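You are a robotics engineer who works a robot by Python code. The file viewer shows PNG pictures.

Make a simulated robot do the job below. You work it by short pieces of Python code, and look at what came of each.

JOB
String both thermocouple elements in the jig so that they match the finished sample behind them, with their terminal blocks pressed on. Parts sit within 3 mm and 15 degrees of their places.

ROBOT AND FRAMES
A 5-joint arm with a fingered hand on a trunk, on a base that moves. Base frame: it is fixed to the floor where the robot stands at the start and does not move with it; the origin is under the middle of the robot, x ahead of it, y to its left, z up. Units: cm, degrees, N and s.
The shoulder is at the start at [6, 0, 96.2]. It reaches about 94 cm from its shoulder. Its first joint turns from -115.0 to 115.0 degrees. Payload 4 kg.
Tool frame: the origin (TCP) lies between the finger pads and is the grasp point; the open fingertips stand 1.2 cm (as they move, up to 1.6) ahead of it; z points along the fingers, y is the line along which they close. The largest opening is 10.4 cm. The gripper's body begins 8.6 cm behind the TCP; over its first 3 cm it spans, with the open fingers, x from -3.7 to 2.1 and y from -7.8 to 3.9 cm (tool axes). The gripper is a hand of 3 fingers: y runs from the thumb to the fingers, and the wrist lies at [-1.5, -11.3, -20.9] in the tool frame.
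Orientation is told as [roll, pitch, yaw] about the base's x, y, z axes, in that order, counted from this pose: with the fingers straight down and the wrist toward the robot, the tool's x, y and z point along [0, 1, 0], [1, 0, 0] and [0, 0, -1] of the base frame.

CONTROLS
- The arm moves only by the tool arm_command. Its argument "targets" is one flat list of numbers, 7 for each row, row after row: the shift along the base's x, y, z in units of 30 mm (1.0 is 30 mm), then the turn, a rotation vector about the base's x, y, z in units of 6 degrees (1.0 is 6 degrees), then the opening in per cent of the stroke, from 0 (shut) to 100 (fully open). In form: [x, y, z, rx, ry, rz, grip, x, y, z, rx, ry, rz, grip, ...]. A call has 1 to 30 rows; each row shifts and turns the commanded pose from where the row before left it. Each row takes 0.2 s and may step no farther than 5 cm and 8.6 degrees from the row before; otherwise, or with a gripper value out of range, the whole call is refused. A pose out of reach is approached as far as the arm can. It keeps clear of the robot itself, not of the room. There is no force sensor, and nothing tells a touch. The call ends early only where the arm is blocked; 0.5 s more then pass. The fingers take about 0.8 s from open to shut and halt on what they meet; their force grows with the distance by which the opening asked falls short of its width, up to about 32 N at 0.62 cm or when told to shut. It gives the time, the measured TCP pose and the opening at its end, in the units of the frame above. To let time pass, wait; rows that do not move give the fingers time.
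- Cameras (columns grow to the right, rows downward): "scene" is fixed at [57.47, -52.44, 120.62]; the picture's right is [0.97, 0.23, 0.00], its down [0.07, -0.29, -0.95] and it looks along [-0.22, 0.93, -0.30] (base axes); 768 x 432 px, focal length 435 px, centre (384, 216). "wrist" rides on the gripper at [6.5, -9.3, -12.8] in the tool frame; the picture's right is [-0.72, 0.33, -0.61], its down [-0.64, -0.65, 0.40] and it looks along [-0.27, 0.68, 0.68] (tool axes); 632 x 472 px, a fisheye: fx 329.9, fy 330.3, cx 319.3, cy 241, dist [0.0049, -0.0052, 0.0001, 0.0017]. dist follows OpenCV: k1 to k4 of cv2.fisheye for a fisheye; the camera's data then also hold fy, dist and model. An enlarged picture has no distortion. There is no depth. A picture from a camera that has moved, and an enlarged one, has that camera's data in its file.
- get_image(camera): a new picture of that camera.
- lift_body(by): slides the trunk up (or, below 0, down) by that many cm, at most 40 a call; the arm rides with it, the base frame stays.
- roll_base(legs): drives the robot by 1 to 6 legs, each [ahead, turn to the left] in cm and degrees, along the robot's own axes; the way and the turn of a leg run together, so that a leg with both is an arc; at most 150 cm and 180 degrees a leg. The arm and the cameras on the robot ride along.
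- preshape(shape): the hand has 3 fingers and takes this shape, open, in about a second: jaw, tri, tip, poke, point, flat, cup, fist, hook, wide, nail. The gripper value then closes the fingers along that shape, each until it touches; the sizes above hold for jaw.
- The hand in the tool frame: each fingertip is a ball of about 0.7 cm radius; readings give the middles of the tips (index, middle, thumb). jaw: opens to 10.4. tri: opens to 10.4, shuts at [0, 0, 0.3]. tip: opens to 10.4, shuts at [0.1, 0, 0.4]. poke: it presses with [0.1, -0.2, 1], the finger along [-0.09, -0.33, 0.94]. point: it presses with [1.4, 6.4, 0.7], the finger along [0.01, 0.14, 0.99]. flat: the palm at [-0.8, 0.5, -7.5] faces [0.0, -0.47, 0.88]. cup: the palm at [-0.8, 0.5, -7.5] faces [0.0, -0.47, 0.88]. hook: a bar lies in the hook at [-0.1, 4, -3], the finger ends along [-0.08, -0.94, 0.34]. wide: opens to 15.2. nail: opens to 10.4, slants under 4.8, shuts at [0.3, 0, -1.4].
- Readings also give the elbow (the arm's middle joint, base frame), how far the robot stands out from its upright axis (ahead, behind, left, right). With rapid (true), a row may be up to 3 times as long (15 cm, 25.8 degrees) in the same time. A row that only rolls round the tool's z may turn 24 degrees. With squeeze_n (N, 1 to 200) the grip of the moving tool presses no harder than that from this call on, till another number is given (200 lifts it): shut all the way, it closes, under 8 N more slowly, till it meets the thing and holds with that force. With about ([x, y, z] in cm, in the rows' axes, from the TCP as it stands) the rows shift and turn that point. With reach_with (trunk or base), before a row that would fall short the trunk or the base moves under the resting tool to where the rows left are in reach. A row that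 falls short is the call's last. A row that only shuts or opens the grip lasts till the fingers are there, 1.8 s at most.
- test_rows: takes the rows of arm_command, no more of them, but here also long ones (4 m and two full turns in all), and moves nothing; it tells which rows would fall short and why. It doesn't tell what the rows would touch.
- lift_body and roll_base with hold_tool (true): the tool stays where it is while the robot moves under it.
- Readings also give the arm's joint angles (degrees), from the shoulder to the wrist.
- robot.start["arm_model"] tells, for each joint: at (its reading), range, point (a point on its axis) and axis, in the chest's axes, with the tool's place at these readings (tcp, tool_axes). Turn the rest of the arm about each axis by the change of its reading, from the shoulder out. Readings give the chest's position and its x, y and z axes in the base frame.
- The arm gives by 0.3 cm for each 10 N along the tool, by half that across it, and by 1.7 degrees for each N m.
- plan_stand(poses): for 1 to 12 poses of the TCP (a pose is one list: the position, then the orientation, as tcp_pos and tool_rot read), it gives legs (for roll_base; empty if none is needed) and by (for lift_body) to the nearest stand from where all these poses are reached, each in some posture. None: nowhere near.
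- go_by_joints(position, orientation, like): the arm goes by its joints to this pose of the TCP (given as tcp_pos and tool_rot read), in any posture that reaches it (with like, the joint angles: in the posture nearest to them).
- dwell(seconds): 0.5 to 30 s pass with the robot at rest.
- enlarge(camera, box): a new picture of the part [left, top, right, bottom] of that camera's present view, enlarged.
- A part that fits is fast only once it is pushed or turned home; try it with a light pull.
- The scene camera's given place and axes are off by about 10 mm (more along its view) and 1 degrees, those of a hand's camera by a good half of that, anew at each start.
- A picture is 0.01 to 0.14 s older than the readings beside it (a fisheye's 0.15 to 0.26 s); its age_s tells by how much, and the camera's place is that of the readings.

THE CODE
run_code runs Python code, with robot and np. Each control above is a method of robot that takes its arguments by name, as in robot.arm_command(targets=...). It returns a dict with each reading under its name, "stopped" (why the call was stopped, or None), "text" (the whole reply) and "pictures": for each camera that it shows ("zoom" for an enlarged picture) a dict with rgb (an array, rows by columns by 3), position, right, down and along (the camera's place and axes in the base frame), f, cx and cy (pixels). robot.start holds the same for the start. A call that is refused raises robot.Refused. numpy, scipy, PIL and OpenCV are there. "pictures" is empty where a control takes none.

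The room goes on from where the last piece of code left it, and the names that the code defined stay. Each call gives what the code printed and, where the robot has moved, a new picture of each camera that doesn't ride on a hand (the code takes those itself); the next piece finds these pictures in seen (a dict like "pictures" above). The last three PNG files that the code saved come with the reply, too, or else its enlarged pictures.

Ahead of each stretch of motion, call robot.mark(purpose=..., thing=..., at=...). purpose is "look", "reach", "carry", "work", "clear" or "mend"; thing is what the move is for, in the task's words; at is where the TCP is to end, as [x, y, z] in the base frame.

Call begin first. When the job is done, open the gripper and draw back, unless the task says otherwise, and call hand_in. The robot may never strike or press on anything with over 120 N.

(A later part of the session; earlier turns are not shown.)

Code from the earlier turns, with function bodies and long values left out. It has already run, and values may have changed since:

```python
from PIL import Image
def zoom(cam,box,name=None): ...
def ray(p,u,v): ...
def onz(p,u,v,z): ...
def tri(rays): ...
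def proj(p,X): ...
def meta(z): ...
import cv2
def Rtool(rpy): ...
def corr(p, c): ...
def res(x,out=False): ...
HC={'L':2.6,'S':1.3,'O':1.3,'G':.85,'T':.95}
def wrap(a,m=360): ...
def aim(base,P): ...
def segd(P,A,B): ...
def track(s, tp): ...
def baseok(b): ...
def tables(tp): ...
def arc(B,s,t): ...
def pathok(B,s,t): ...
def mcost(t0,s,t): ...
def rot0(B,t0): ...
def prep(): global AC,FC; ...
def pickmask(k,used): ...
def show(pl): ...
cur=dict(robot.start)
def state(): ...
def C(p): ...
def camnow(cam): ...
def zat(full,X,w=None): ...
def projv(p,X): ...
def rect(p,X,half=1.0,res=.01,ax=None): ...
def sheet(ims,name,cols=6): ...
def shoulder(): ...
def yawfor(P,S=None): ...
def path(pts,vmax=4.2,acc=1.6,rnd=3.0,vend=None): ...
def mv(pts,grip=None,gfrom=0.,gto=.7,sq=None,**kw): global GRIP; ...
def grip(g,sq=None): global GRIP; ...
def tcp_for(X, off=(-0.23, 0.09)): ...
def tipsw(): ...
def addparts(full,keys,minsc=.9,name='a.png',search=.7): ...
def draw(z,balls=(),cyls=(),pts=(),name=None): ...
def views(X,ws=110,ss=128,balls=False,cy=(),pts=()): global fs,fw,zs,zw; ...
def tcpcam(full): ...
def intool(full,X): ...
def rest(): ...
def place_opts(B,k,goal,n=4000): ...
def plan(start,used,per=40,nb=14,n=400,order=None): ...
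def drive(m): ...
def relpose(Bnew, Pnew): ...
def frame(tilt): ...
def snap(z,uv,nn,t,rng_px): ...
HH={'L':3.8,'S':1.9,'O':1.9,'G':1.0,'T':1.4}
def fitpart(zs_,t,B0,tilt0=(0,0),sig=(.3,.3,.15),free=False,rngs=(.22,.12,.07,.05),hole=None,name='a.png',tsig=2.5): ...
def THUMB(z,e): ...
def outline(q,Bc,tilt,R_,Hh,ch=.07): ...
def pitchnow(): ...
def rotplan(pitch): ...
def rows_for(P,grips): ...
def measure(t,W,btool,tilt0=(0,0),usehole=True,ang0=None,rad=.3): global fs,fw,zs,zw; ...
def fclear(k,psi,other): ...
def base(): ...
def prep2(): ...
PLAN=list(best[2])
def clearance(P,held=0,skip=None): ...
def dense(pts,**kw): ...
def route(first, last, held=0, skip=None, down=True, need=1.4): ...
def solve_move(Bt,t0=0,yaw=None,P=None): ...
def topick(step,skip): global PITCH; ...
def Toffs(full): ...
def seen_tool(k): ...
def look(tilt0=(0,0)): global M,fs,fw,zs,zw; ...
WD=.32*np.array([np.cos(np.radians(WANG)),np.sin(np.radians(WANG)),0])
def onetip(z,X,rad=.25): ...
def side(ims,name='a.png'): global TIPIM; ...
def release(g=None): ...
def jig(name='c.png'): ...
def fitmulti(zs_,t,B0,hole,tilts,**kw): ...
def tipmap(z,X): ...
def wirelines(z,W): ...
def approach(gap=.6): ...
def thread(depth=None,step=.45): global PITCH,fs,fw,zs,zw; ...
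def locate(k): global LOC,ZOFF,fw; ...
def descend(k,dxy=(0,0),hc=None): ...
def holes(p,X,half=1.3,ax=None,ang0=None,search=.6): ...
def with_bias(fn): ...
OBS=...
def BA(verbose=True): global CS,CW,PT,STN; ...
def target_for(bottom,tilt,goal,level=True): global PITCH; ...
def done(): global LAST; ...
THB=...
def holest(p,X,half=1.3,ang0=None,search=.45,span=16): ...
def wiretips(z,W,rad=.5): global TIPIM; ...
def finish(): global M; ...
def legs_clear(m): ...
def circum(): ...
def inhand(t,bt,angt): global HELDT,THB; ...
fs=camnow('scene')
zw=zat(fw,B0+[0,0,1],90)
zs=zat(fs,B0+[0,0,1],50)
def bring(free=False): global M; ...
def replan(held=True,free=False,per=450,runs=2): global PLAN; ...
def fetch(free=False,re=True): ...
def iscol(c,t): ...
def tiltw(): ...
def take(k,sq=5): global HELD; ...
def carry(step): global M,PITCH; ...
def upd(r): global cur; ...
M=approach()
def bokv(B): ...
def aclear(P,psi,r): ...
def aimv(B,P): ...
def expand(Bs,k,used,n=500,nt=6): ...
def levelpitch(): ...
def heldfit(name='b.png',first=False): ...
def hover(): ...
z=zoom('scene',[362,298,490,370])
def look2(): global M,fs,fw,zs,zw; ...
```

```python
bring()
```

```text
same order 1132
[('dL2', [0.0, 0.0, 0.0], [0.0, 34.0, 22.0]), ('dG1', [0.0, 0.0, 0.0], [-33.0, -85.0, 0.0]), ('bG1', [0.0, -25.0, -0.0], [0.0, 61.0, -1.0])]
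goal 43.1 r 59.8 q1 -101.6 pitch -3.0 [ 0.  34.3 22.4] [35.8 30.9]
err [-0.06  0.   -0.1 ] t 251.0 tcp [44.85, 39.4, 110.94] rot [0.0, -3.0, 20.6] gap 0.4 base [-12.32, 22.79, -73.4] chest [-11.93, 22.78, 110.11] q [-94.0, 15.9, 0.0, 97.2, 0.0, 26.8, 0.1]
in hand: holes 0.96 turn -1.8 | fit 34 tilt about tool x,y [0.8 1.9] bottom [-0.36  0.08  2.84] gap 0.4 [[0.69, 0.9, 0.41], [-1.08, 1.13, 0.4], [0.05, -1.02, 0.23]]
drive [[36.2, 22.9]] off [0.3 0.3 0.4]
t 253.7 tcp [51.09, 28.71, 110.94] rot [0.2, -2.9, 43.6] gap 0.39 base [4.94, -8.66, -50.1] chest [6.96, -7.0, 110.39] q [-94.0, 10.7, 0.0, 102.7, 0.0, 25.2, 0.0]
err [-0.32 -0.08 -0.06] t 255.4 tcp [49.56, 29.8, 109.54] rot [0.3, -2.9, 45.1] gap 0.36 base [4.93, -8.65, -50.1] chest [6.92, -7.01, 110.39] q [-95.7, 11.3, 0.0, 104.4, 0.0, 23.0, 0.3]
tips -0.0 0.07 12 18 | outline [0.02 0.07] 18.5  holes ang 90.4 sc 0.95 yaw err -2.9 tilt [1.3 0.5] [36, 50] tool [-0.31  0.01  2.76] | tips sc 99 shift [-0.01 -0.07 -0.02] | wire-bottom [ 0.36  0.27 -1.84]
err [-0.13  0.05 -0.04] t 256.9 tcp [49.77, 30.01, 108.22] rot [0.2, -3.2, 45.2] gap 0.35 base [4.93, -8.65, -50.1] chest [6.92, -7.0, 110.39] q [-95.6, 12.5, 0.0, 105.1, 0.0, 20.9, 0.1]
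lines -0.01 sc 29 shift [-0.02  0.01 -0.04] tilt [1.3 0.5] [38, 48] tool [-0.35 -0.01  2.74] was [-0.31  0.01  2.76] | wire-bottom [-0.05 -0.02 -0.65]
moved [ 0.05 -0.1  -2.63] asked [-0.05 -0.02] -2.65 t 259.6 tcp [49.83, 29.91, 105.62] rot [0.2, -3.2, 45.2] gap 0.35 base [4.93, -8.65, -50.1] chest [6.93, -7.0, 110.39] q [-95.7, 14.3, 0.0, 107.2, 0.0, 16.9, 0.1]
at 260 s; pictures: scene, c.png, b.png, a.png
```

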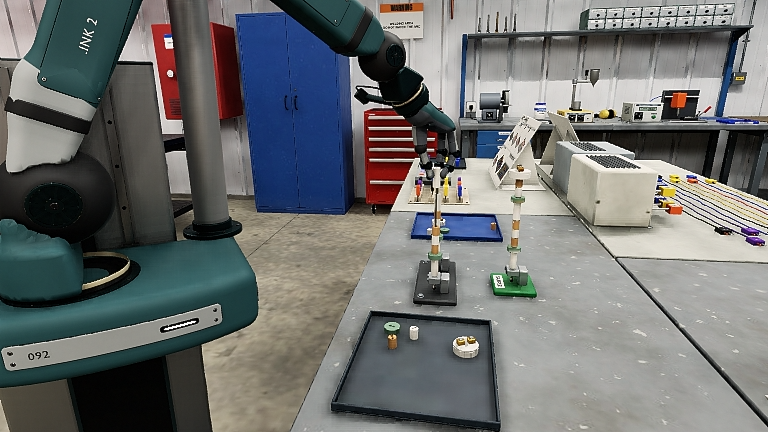

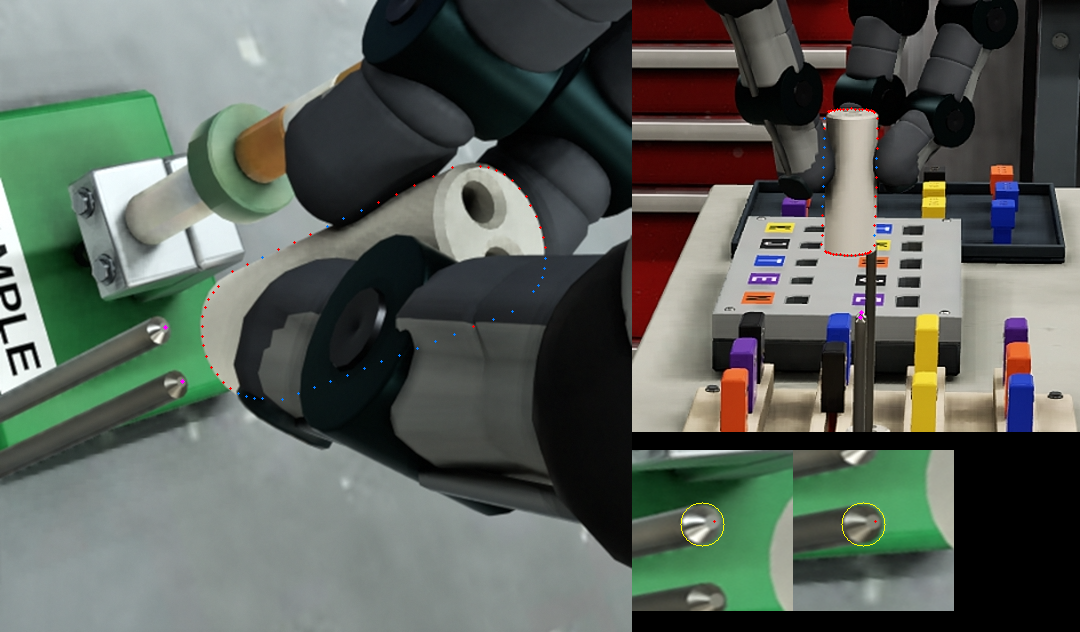

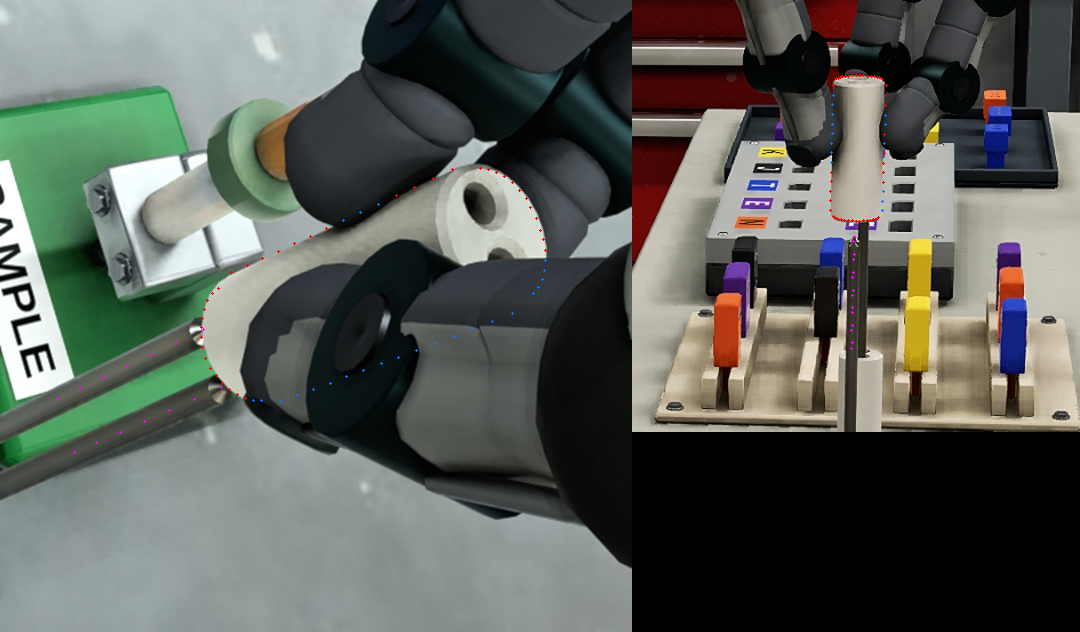

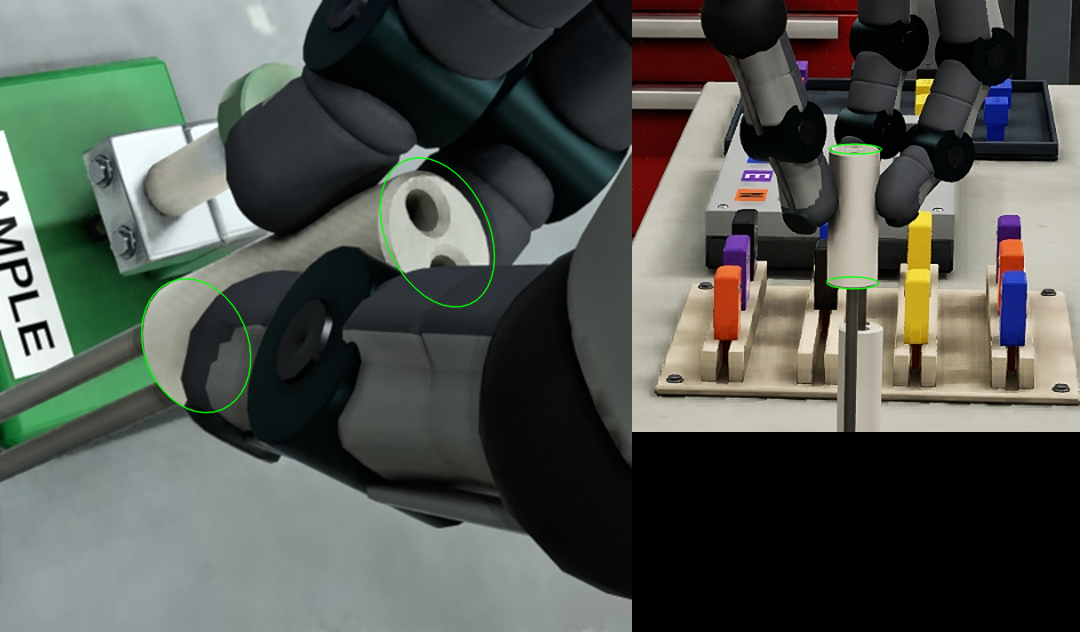

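```python
done();fetch(free=True)
```

```text
t 260.8 tcp [49.91, 30.08, 105.57] rot [0.2, -3.2, 45.2] gap 1.95 base [4.93, -8.65, -50.1] chest [6.92, -7.0, 110.39] q [-95.7, 14.3, 0.0, 107.2, 0.0, 16.9, 0.1]
[[0.62, 1.79, 0.46], [-1.09, 1.97, 0.39], [0.15, -1.86, 0.37]]
dead end 0
same order 1134
free order 1279
dead end 0
[('dG1', [0.0, -8.0, 23.0], [-68.0, -91.0, 12.0]), ('bG1', [0.0, 0.0, 0.0], [-12.0, 56.0, 16.0]), ('dS1', [0.0, -10.0, -5.0], [0.0, 25.0, 11.0])]
dG1 psi 25.9 r 45.3 q1 -57.7 fc 0.61 arm 10.9
err [-0.33  1.5   0.18] t 263.9 tcp [53.58, -7.81, 109.98] rot [0.4, 0.2, 1.3] gap 3.34 base [4.93, -8.65, -50.1] chest [6.91, -7.01, 110.39] q [-53.2, -9.7, 0.0, 127.0, 0.0, 24.8, 2.0]
drive [[-7.8, 22.6]] off [ 0.2  0.1 -0.7]
t 265.9 tcp [44.21, 13.78, 109.81] rot [0.9, 0.2, 23.9] gap 3.35 base [-0.96, -3.67, -28.2] chest [-1.02, -3.85, 110.06] q [-53.1, -5.4, 0.0, 123.6, 0.0, 25.1, 1.5]
err [0.37 0.11 0.02] t 268.4 tcp [44.57, 14.72, 86.32] rot [0.1, 0.2, 26.0] gap 3.35 base [-0.96, -3.67, -28.1] chest [-1.0, -3.81, 110.06] q [-54.2, 25.7, 0.0, 133.3, 0.0, -15.8, 0.4]
dG1 n 2 shift [-0.11  0.05 -0.09] res 0.01 ang 164.9 tool [-0.24 -0.19  4.93] zoff 0.05
err [-0.22  0.07  0.23] t 270.4 tcp [44.12, 14.66, 81.77] rot [-0.1, 0.2, 26.6] gap 3.41 base [-0.96, -3.67, -28.1] chest [-1.02, -3.82, 110.07] q [-54.3, 33.8, 0.0, 132.6, 0.0, -23.2, -0.2]
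t 271.5 tcp [44.13, 14.67, 81.78] rot [-0.1, 0.2, 26.3] gap 1.98 base [-0.96, -3.67, -28.1] chest [-1.01, -3.82, 110.06] q [-54.3, 33.8, 0.0, 132.7, 0.0, -23.3, -0.2]
[[0.61, 1.71, 0.45], [-1.19, 1.66, 0.36], [0.03, -1.96, 0.32]]
in hand: holes 0.95 turn -2.9 | fit 32 tilt about tool x,y [-4.4 -0.4] bottom [-0.57  0.4   1.81] gap 1.94 [[0.71, 1.66, 0.38], [-1.19, 1.66, 0.36], [0.08, -1.96, 0.31]]
at 272 s; pictures: scene, a.png, c.png, b.png
```

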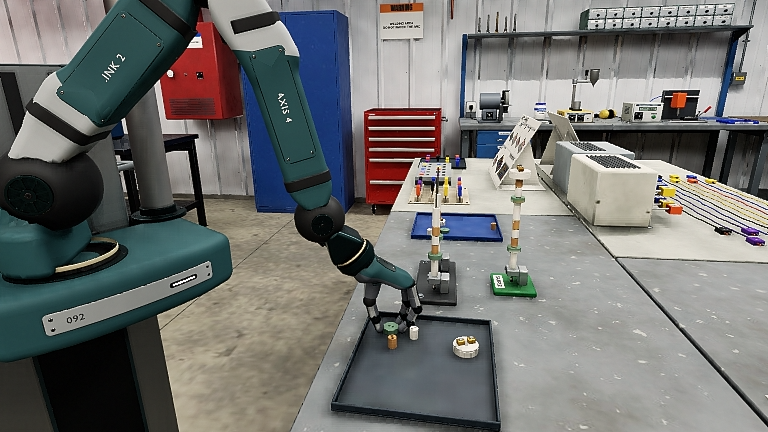

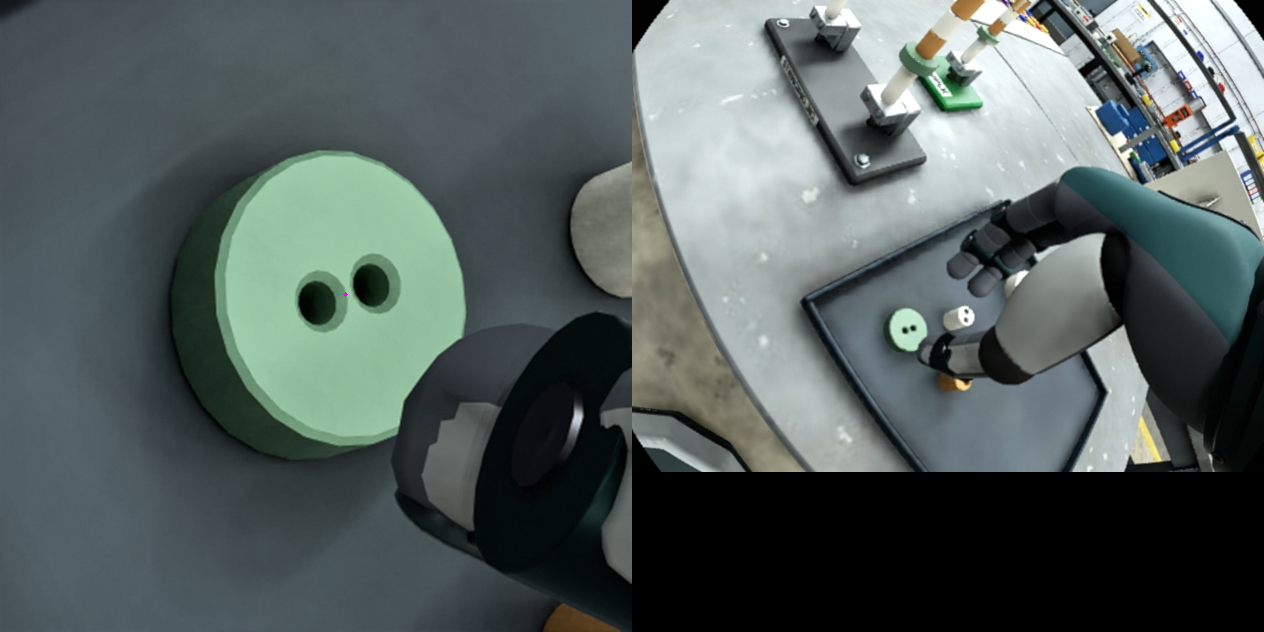

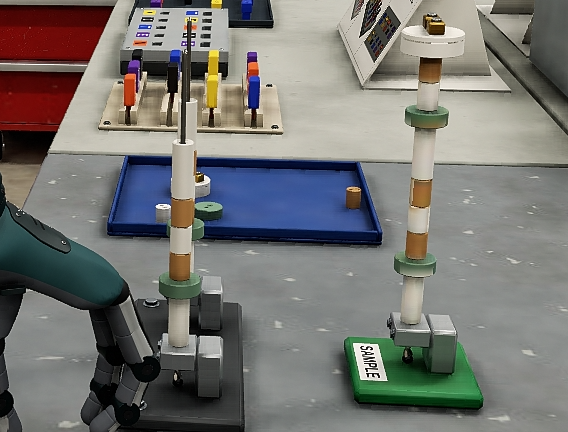

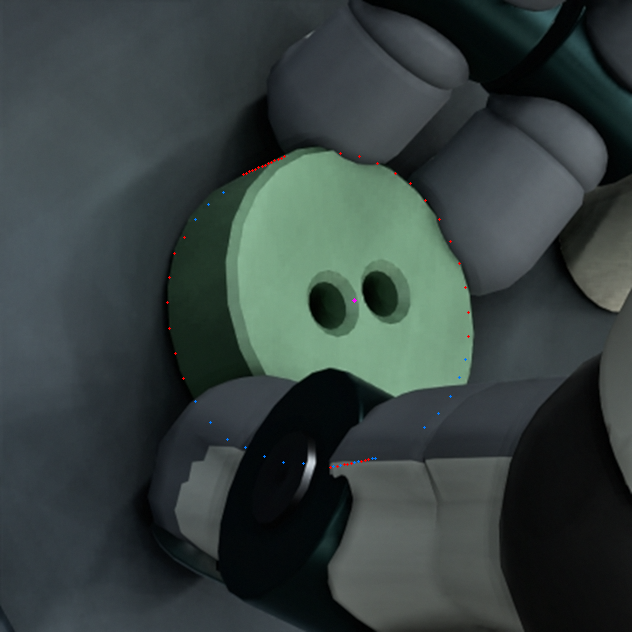

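```python
def THUMB(z,e):
    n=(e-[z['cx'],z['cy']])/z['f'];return (n[:,1]>np.interp(n[:,0],THB[:,0],THB[:,1])+.004)&(n[:,0]>THB[0,0])
HELD['bt']=np.array([-.25,0,1.24]);HELD['nt']=np.array([0,0,-1.]);heldfit()
```

```text
in hand: holes 0.95 turn -0.0 | fit 31 tilt about tool x,y [2.3 0.6] bottom [-0.3  -0.08  1.25] gap 1.94 [[0.71, 1.66, 0.38], [-1.19, 1.66, 0.36], [0.08, -1.96, 0.31]]
at 272 s; pictures: b.png
```

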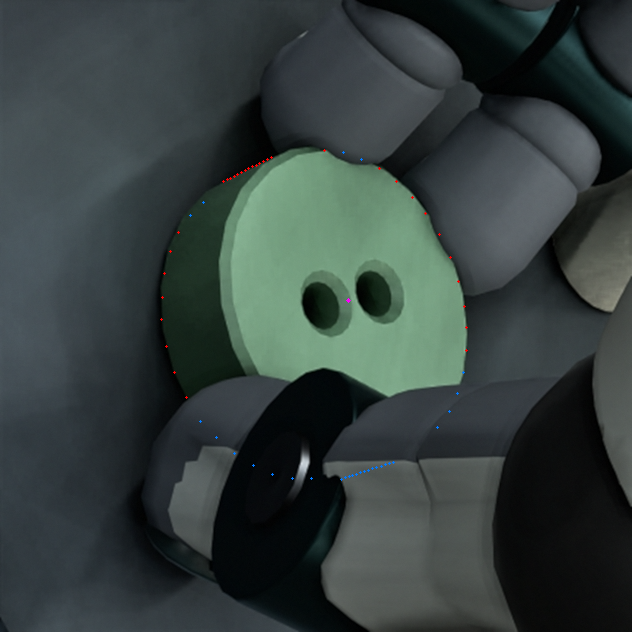

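```python
bring(free=True)
```

```text
same order 1058
free order 1057
[('dG1', [0.0, 0.0, 0.0], [-49.0, -87.0, -24.0]), ('bG1', [0.0, 0.0, 0.0], [0.0, 57.0, 29.0]), ('bS1', [0.0, -33.0, -0.0], [0.0, -16.0, -23.0])]
goal -42.1 r 71.1 q1 -64.0 pitch 0.0 [-48.8 -86.6 -24.5] [36.4 31.6]
err [-0.01  0.04 -0.25] t 275.0 tcp [64.43, 31.46, 109.2] rot [0.1, 0.2, 31.1] gap 1.89 base [-0.96, -3.67, -28.1] chest [-1.0, -3.81, 110.06] q [-59.2, 39.7, 0.0, 62.3, 0.0, 41.2, -0.1]
in hand: holes 0.96 turn -2.9 | fit 30 tilt about tool x,y [2.6 1.2] bottom [-0.36 -0.    1.25] gap 1.89 [[0.6, 1.7, 0.42], [-1.15, 1.61, 0.47], [0.09, -1.9, 0.29]]
drive [[0.0, -45.2], [-84.2, -28.5]] off [-0.7 -0.2  1.2]
t 281.9 tcp [47.79, 27.46, 109.22] rot [0.0, 0.3, -41.3] gap 1.73 base [-5.16, 79.32, -100.6] chest [-5.56, 79.44, 110.17] q [-59.2, 39.7, 0.0, 62.4, 0.0, 41.2, -0.1]
err [-0.11 -0.12 -0.07] t 283.2 tcp [50.3, 29.97, 108.68] rot [0.1, 0.2, -38.7] gap 1.73 base [-5.16, 79.32, -100.6] chest [-5.57, 79.44, 110.17] q [-62.2, 40.5, 0.0, 61.7, 0.0, 41.0, 0.2]
tips -0.02 0.14 7 24 | outline [-0.08  0.1 ] 13.7  holes ang 94.5 sc 0.95 yaw err 1.2 tilt [-0.6  0.3] [35, 34] tool [-0.36  0.08  1.42] | tips sc 99 shift [ 0.07 -0.06  0.05] | wire-bottom [ 0.02  0.22 -2.55]
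err [ 0.02  0.11 -0.03] t 284.7 tcp [50.36, 30.32, 106.68] rot [-0.1, 0.3, -38.3] gap 1.73 base [-5.16, 79.32, -100.6] chest [-5.55, 79.43, 110.17] q [-62.4, 41.1, 0.0, 63.9, 0.0, 38.4, -0.1]
lines -0.13 sc 10 shift [ 0.15 -0.06  0.16] tilt [-0.7  0.5] [34, 36] tool [-0.36  0.1   1.41] was [-0.36  0.08  1.42] | wire-bottom [-0.08 -0.14 -0.65]
moved [-0.14 -0.24 -2.26] asked [-0.08 -0.14] -2.15 t 287.3 tcp [50.24, 30.09, 104.46] rot [-0.2, 0.3, -38.3] gap 1.81 base [-5.16, 79.32, -100.6] chest [-5.56, 79.44, 110.17] q [-62.2, 41.9, 0.0, 65.9, 0.0, 35.4, -0.2]
at 287 s; pictures: scene, c.png, b.png, a.png
```

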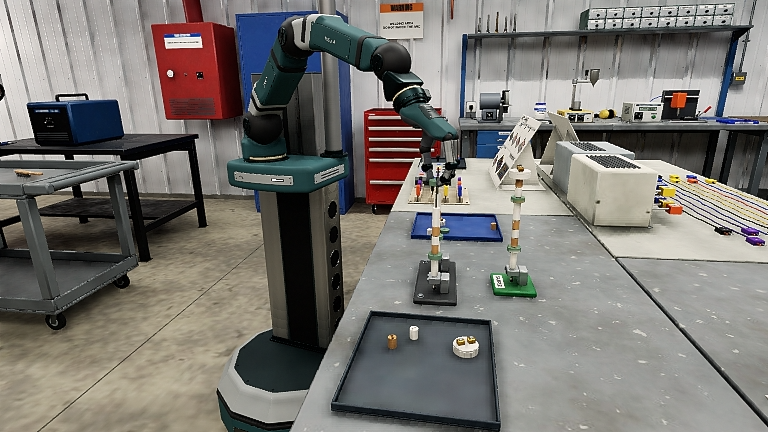

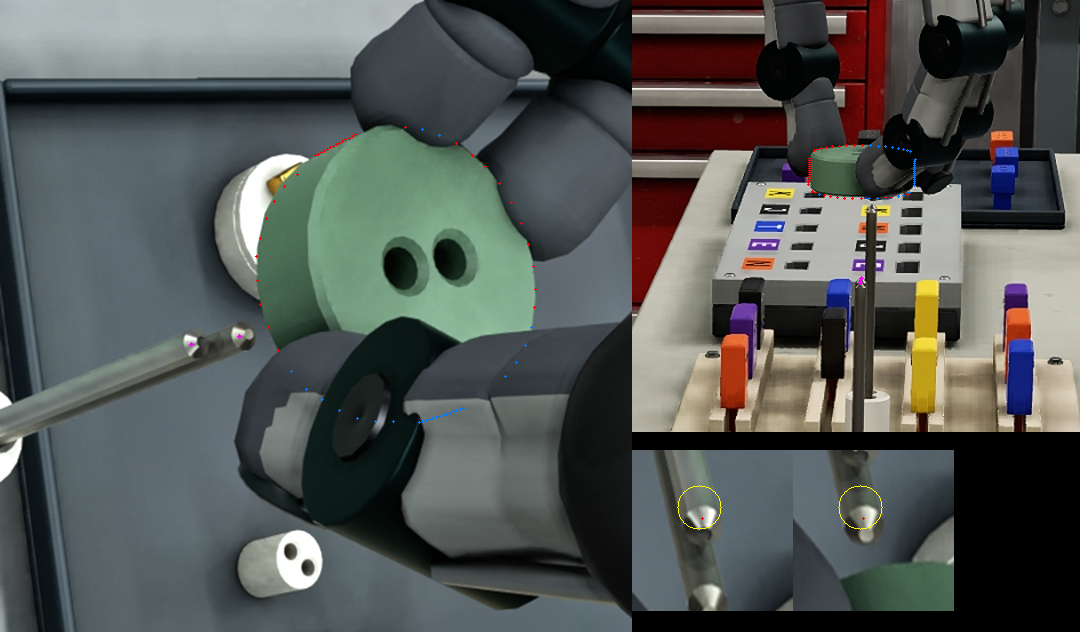

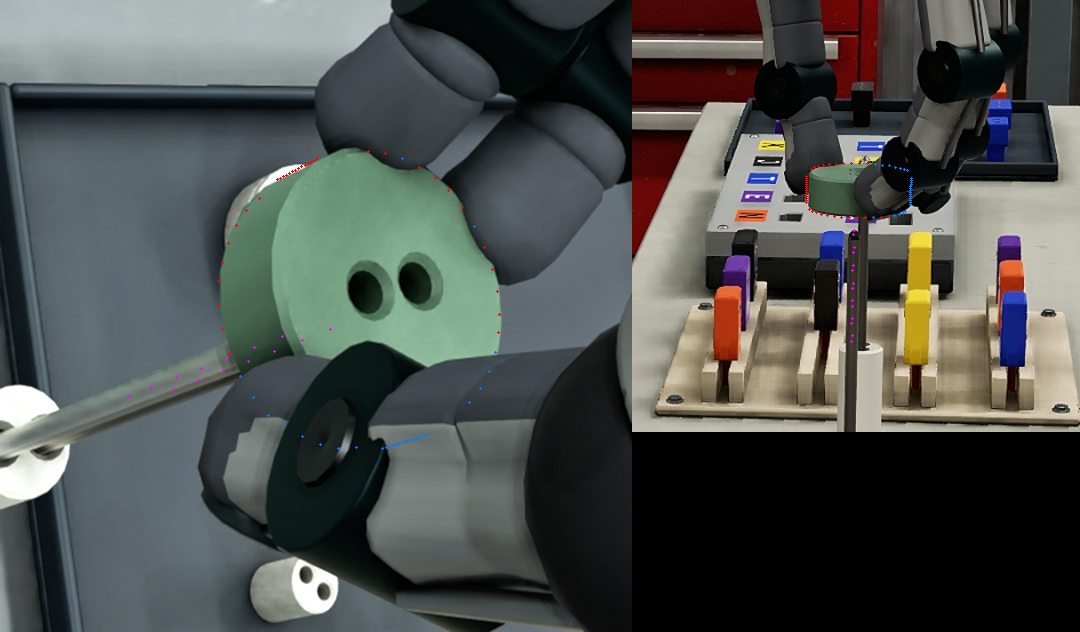

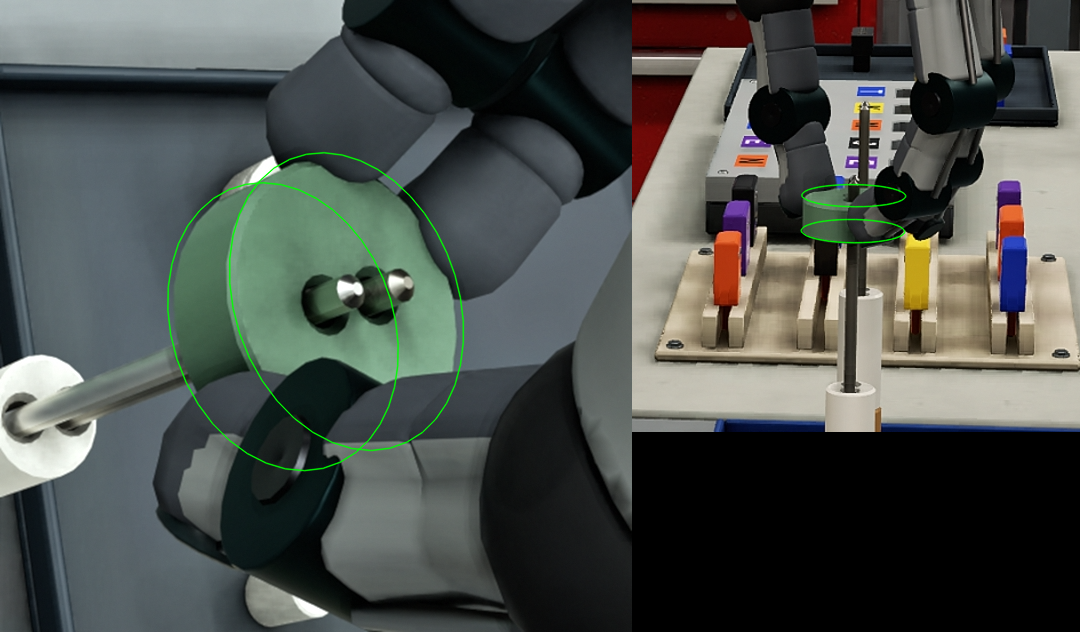

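```python
OBS.pop();HC['G']=.6
done();fetch(free=True)
```

```text
t 288.4 tcp [50.23, 30.09, 104.47] rot [-0.2, 0.3, -38.3] gap 3.62 base [-5.16, 79.32, -100.6] chest [-5.56, 79.44, 110.17] q [-62.2, 41.9, 0.0, 65.9, 0.0, 35.4, -0.2]
[[0.58, 2.61, 0.53], [-1.19, 2.56, 0.44], [0.01, -2.75, 0.35]]
same order 874
free order 884
[('bG1', [0.0, 0.0, 0.0], [0.0, 59.0, 29.0]), ('bS1', [0.0, -37.0, -4.0], [0.0, -17.0, -22.0]), ('bO3', [0.0, -43.0, -16.0], [0.0, 104.0, 52.0])]
bG1 psi -6.9 r 55.9 q1 -101.2 fc 2.24 arm 18.3
err [-0.04  0.06  0.22] t 292.3 tcp [49.3, 68.27, 86.52] rot [-0.1, 0.1, -6.9] gap 3.84 base [-5.16, 79.32, -100.6] chest [-5.56, 79.45, 110.17] q [-93.8, 35.8, 0.0, 112.1, 0.0, -5.0, -0.1]
bG1 n 3 shift [0.01 0.02 0.08] res 0.02 ang 60.1 tool [-0.17  0.03  4.95] zoff -0.09
err [-0.03 -0.11  0.08] t 294.2 tcp [49.29, 68.22, 81.64] rot [-0.1, 0.1, -6.9] gap 3.85 base [-5.16, 79.32, -100.6] chest [-5.59, 79.45, 110.18] q [-93.9, 42.5, 0.0, 110.9, 0.0, -10.5, -0.1]
t 294.9 tcp [49.32, 68.23, 81.69] rot [0.0, 0.0, -6.9] gap 2.31 base [-5.16, 79.32, -100.6] chest [-5.59, 79.45, 110.17] q [-93.9, 42.5, 0.0, 110.9, 0.0, -10.4, -0.1]
[[0.63, 2.04, 0.47], [-1.11, 1.69, 0.43], [-0.05, -2.31, 0.31]]
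in hand: holes 0.91 turn -2.4 | fit 30 tilt about tool x,y [1.8 1.6] bottom [-0.19 -0.24  1.18] gap 1.8 [[0.59, 1.5, 0.49], [-1.15, 1.51, 0.41], [-0.01, -2.19, 0.22]]
at 295 s; pictures: scene, a.png, c.png, b.png
```

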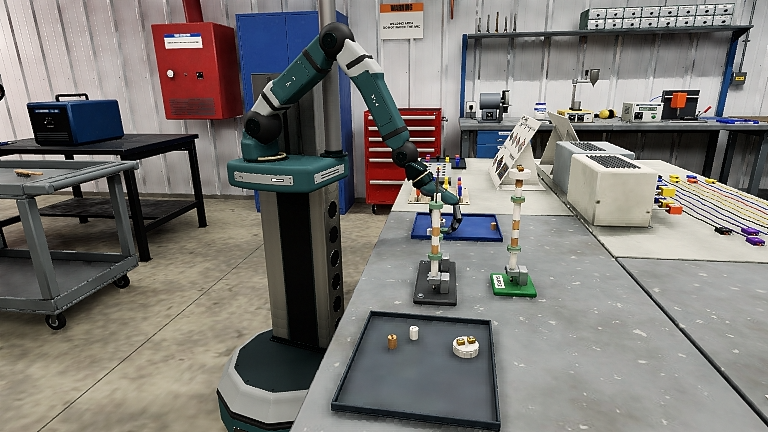

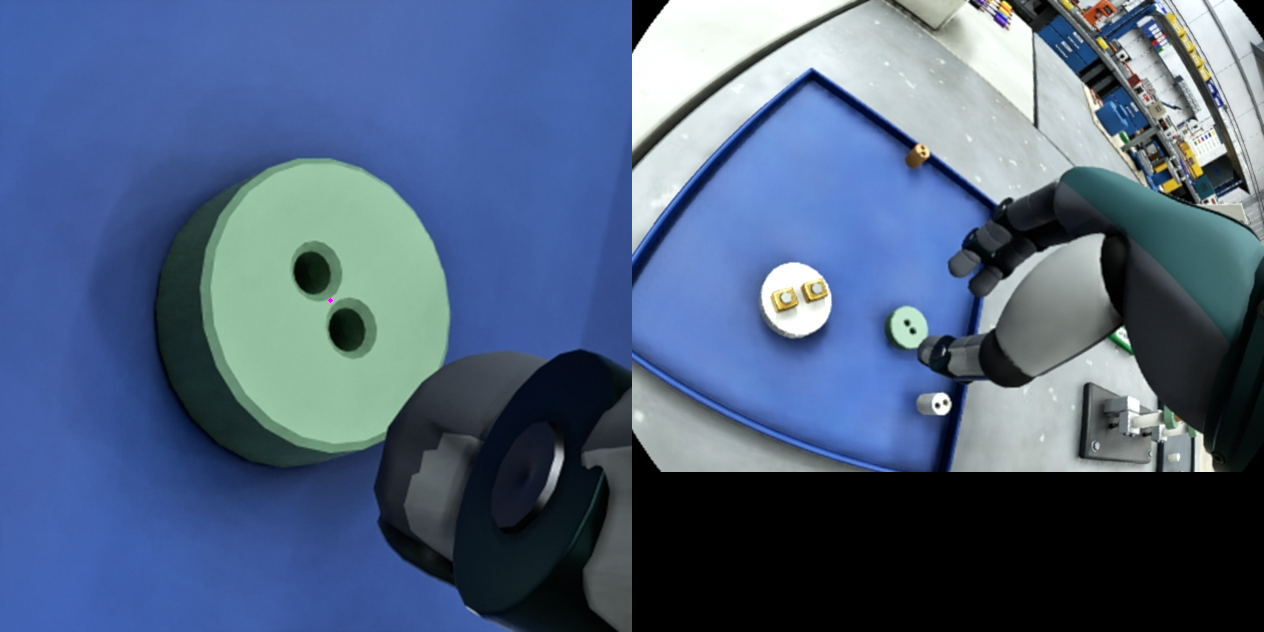

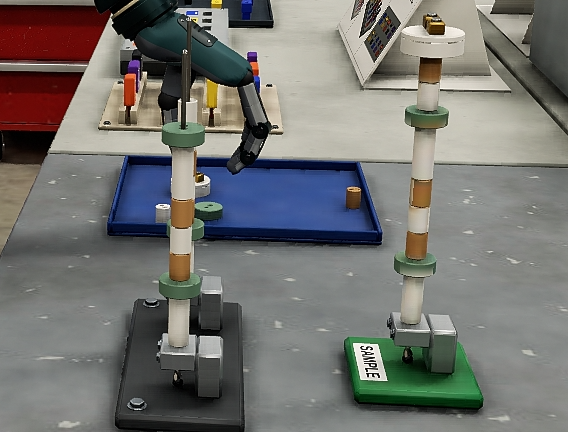

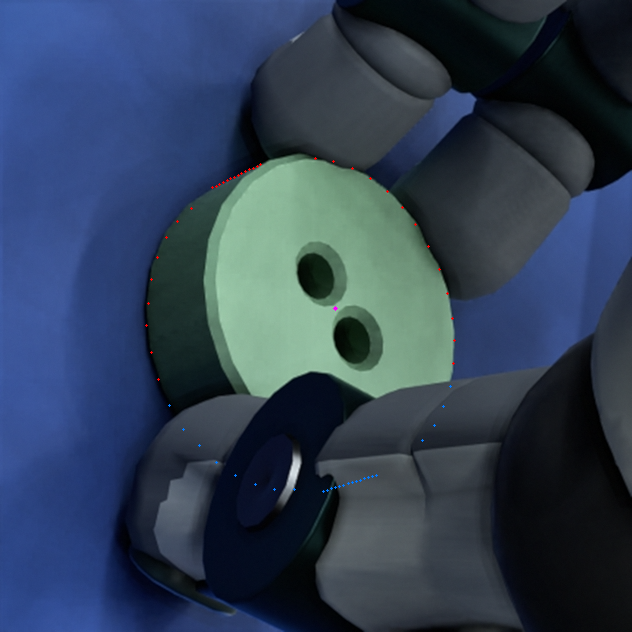

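```python
bring()
```

```text
same order 877
[('bG1', [0.0, 0.0, 0.0], [0.0, 61.0, 31.0]), ('bS1', [0.0, -28.0, -4.0], [0.0, -14.0, -13.0]), ('bO3', [0.0, -48.0, -27.0], [0.0, 103.0, 57.0])]
goal 28.8 r 54.6 q1 -105.9 pitch 0.0 [ 0.  61.3 31.3] [42.1 32.8]
err [ 0.02  0.09 -0.26] t 297.6 tcp [48.32, 72.42, 109.12] rot [0.1, 0.1, -2.9] gap 1.85 base [-5.16, 79.32, -100.6] chest [-5.57, 79.45, 110.17] q [-98.0, 11.2, 0.0, 105.4, 0.0, 26.5, 0.2]
in hand: holes 0.94 turn -2.6 | fit 31 tilt about tool x,y [3.3 3.5] bottom [-0.24 -0.19  1.17] gap 1.85 [[0.62, 1.64, 0.39], [-1.16, 1.51, 0.4], [-0.01, -2.0, 0.35]]
drive [[63.8, 32.3]] off [-0.7 -0.9 -0.6]
t 301.4 tcp [49.65, 38.51, 109.15] rot [0.2, 0.2, 28.8] gap 1.92 base [0.21, 15.81, -68.9] chest [0.09, 16.06, 110.04] q [-98.0, 11.2, 0.0, 105.4, 0.0, 26.5, 0.3]
err [ 0.08 -0.07  0.07] t 302.4 tcp [49.6, 41.06, 108.66] rot [0.0, 0.2, 31.2] gap 1.92 base [0.21, 15.81, -68.9] chest [0.1, 16.06, 110.04] q [-100.4, 13.6, 0.0, 102.9, 0.0, 26.6, 0.1]
tips -0.1 -0.17 -4 35 | outline [-0.12  0.14] 17.7  holes ang 94.6 sc 0.96 yaw err 1.3 tilt [-0.6  1.1] [30, 42] tool [-0.18 -0.32  1.05] | tips sc 99 shift [ 0.08 -0.14  0.06] | wire-bottom [ 0.08  0.06 -2.68]
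err [-0.08  0.04  0.05] t 304.0 tcp [49.58, 41.18, 106.61] rot [0.3, -1.1, 31.1] gap 1.92 base [0.21, 15.81, -68.9] chest [0.1, 16.06, 110.04] q [-100.5, 14.4, 0.0, 106.0, 0.0, 21.5, 0.4]
lines 0.36 sc 29 shift [ 0.14 -0.38 -0.07] tilt [0.8 0.1] [32, 42] tool [-0.18 -0.31  1.05] was [-0.18 -0.32  1.05] | wire-bottom [ 0.11  0.3  -0.68]
NOT THREADED [ 0.111  0.303 -0.684]
at 305 s; pictures: scene, a.png, c.png, b.png
```

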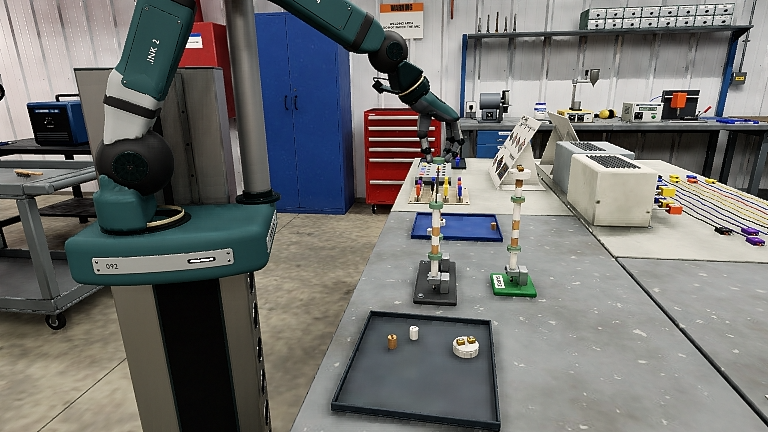

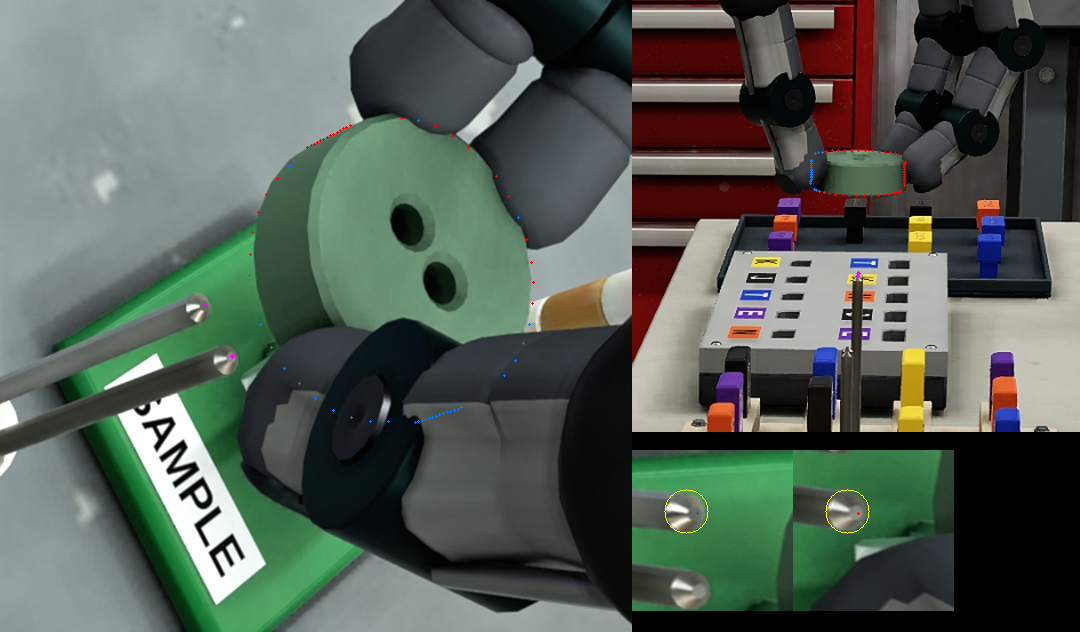

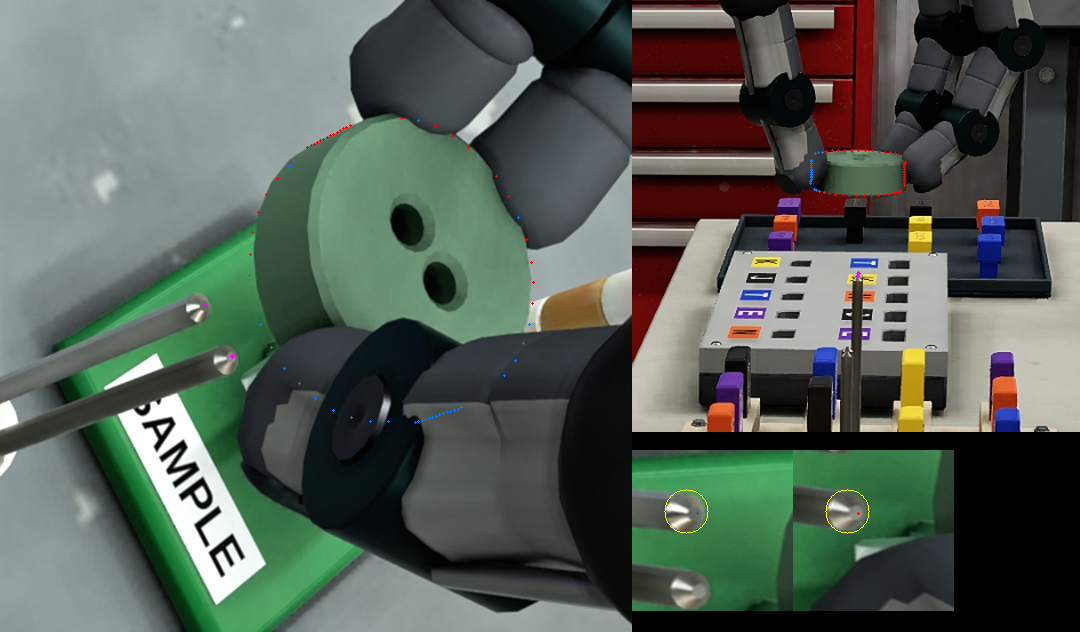

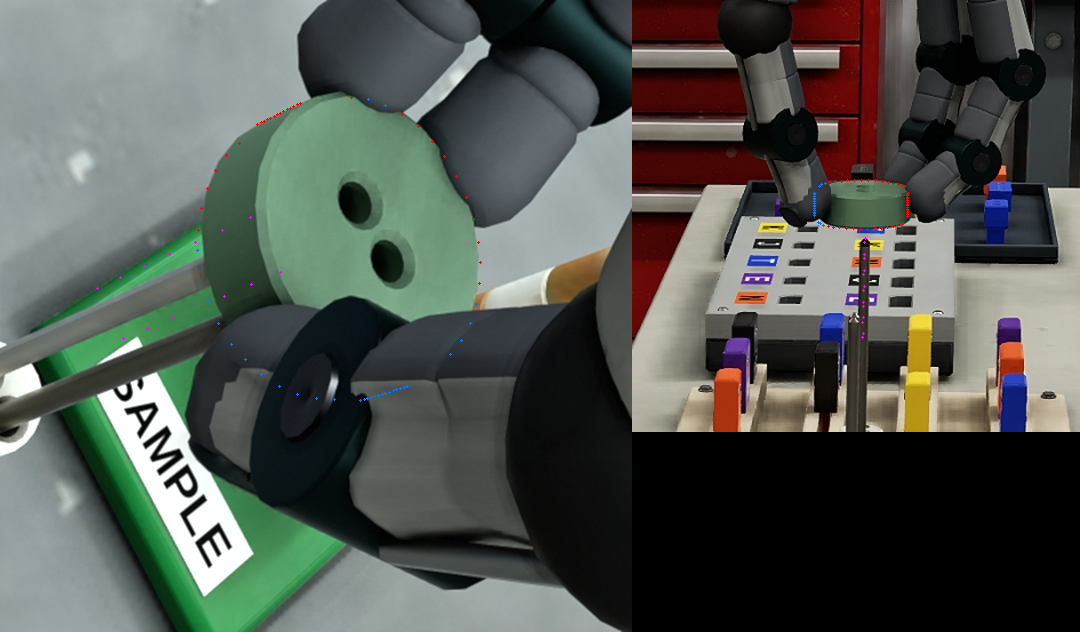

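```python
def wirelines(z,W):
    q=C(z);v=W-q['position'];v[2]=0;v/=np.linalg.norm(v);s=np.array([-v[1],v[0],0]);u=np.arange(-1.2,1.2001,.01);hs=np.arange(-3.6,-1.0,.05)
    uv=projv(q,W+u[None,:,None]*s+hs[:,None,None]*np.array([0,0,1.]))-.5;inb=(uv.min((1,2))>1)&(uv.max((1,2))<630)
    I=cv2.remap(z['rgb'],uv[...,0].astype(np.float32),uv[...,1].astype(np.float32),cv2.INTER_LINEAR).astype(np.float32)[inb]
    G=np.linalg.norm(np.gradient(cv2.GaussianBlur(I,(0,0),1),axis=1),axis=-1);G=np.minimum(G,10).mean(0);e=abs(WD@s)
    o=np.arange(-.4,.401,.005);ed=[-e-.155,e+.155]+([-e+.155,e-.155] if e>.17 else []);V=np.array([np.interp(o+a,u,G) for a in ed])
    sc=V.sum(0)+2*V.min(0)-sum(np.interp(o+a,u,G) for a in(-e-.26,e+.26))-40*o**2
    return o[sc.argmax()],s,sc.max()
M=look2()
```

```text
lines 0.05 sc 41 shift [ 0.12 -0.06 -0.12] tilt [1.  0.1] [33, 42] tool [-0.18 -0.3   1.05] was [-0.18 -0.32  1.05] | wire-bottom [ 0.12 -0.01 -0.63]
at 305 s; pictures: b.png
```

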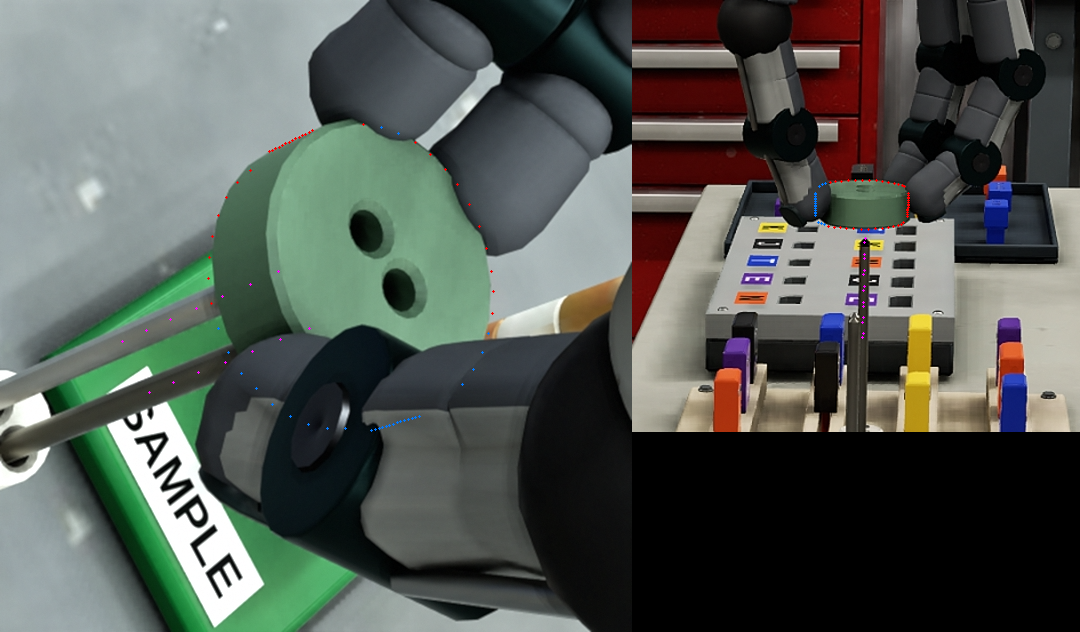

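```python
M['B']=M['B']+[.03,0,0];finish()
```

```text
moved [ 0.09 -0.02 -2.14] asked [ 0.09 -0.01] -2.13 t 306.5 tcp [49.66, 41.15, 104.49] rot [0.2, -1.1, 31.1] gap 2.01 base [0.21, 15.81, -68.9] chest [0.09, 16.05, 110.04] q [-100.4, 16.1, 0.0, 107.5, 0.0, 18.3, 0.3]
at 307 s; pictures: scene, a.png
```

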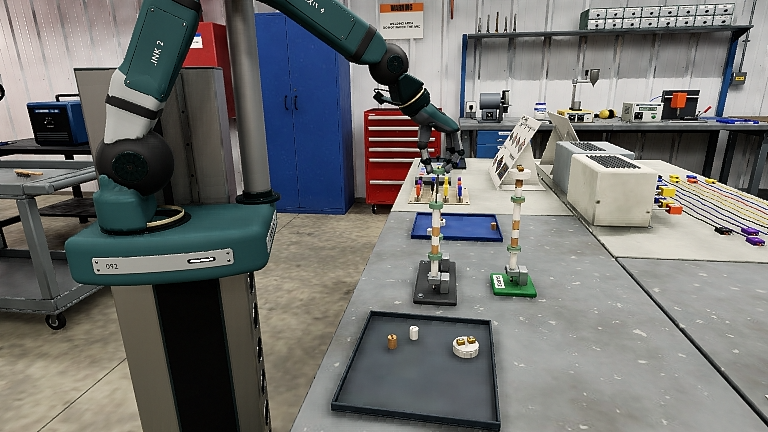

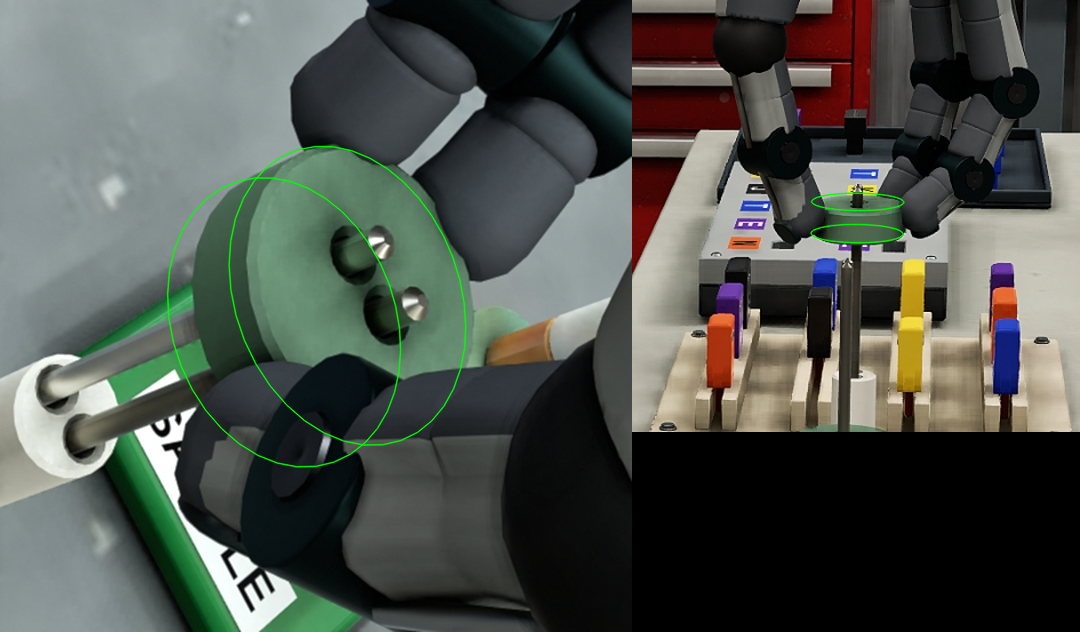

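```python
done();fetch(free=True);show((0,0,PLAN))
```

```text
t 307.5 tcp [49.68, 41.16, 104.51] rot [0.2, -1.1, 31.1] gap 3.59 base [0.21, 15.81, -68.9] chest [0.09, 16.05, 110.04] q [-100.4, 16.1, 0.0, 107.4, 0.0, 18.3, 0.3]
[[0.63, 2.63, 0.42], [-1.1, 2.6, 0.28], [-0.03, -2.77, 0.32]]
same order 768
free order 853
[('bS1', [0.0, -44.0, -14.0], [0.0, -16.0, -9.0]), ('bO3', [0.0, -40.0, -23.0], [0.0, 103.0, 59.0]), ('bT', [0.0, -20.0, 2.0], [0.0, -18.0, -19.0])]
bS1 psi 11.0 r 56.4 q1 -101.8 fc 1.24 arm 15.3
err [-0.04 -0.06 -0.1 ] t 309.1 tcp [52.7, 35.44, 109.7] rot [-0.2, 0.1, 24.8] gap 2.34 base [0.21, 15.81, -68.9] chest [0.09, 16.05, 110.04] q [-93.8, 12.8, 0.0, 102.5, 0.0, 27.7, -0.1]
drive [[-44.2, -14.4]] off [-0.3  0.6  0.8]
t 311.9 tcp [45.08, 64.88, 109.69] rot [-0.1, 0.0, 10.9] gap 2.22 base [-10.66, 59.17, -82.5] chest [-10.37, 58.89, 110.12] q [-93.7, 12.8, 0.0, 102.3, 0.0, 27.9, -0.2]
err [ 0.1   0.04 -0.04] t 313.8 tcp [45.32, 64.96, 86.66] rot [-0.1, 0.0, 10.9] gap 2.2 base [-10.66, 59.16, -82.6] chest [-10.37, 58.94, 110.12] q [-93.8, 35.6, 0.0, 112.0, 0.0, -4.6, -0.1]
bS1 n 2 shift [ 0.09 -0.01  0.02] res 0.02 ang 129.3 tool [-0.27  0.07  4.33] zoff -0.02
err [-0.01 -0.05 -0.08] t 315.7 tcp [45.27, 64.9, 81.81] rot [-0.1, 0.0, 10.9] gap 2.2 base [-10.66, 59.16, -82.6] chest [-10.37, 58.94, 110.12] q [-93.7, 42.1, 0.0, 111.0, 0.0, -10.1, -0.2]
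t 316.8 tcp [45.27, 64.91, 81.83] rot [-0.1, 0.0, 10.9] gap 0.68 base [-10.66, 59.16, -82.6] chest [-10.37, 58.94, 110.12] q [-93.7, 42.1, 0.0, 111.0, 0.0, -10.1, -0.2]
[[0.66, 1.11, 0.35], [-1.03, 1.08, 0.43], [-0.01, -1.19, 0.33]]
in hand: holes 0.95 turn -2.5 | fit 29 tilt about tool x,y [2.4 1.9] bottom [-0.27  0.04  1.39] gap 0.67 [[0.66, 1.11, 0.35], [-1.1, 0.98, 0.45], [-0.01, -1.19, 0.33]]
cost 0
bS1 [  0. -44. -14.] [-10.  59. -83.] psi 11 r 56 | [  0. -16.  -9.] [-11.  75. -92.] psi -26 r 67
bO3 [  0. -40. -23.] [  -2.  113. -115.] psi -28 r 76 | [  0. 103.  59.] [  5.  14. -57.] psi 36 r 52
bT [  0. -20.   2.] [ -6.  31. -55.] psi 44 r 70 | [  0. -18. -19.] [-14.  48. -74.] psi -2 r 62
dS1 [0. 0. 0.] [-14.  48. -74.] psi -26 r 67 | [ 0. 35. -1.] [ -5.  14. -75.] psi 21 r 58
dO1 [0. 0. 0.] [ -5.  14. -75.] psi 1 r 48 | [  0. -41. -26.] [  -6.   54. -102.] psi -19 r 60
dT [0. 0. 0.] [  -6.   54. -102.] psi -31 r 74 | [ 0. 57. 41.] [  3.  -1. -61.] psi 37 r 57
at 317 s; pictures: scene, a.png, c.png, b.png
```

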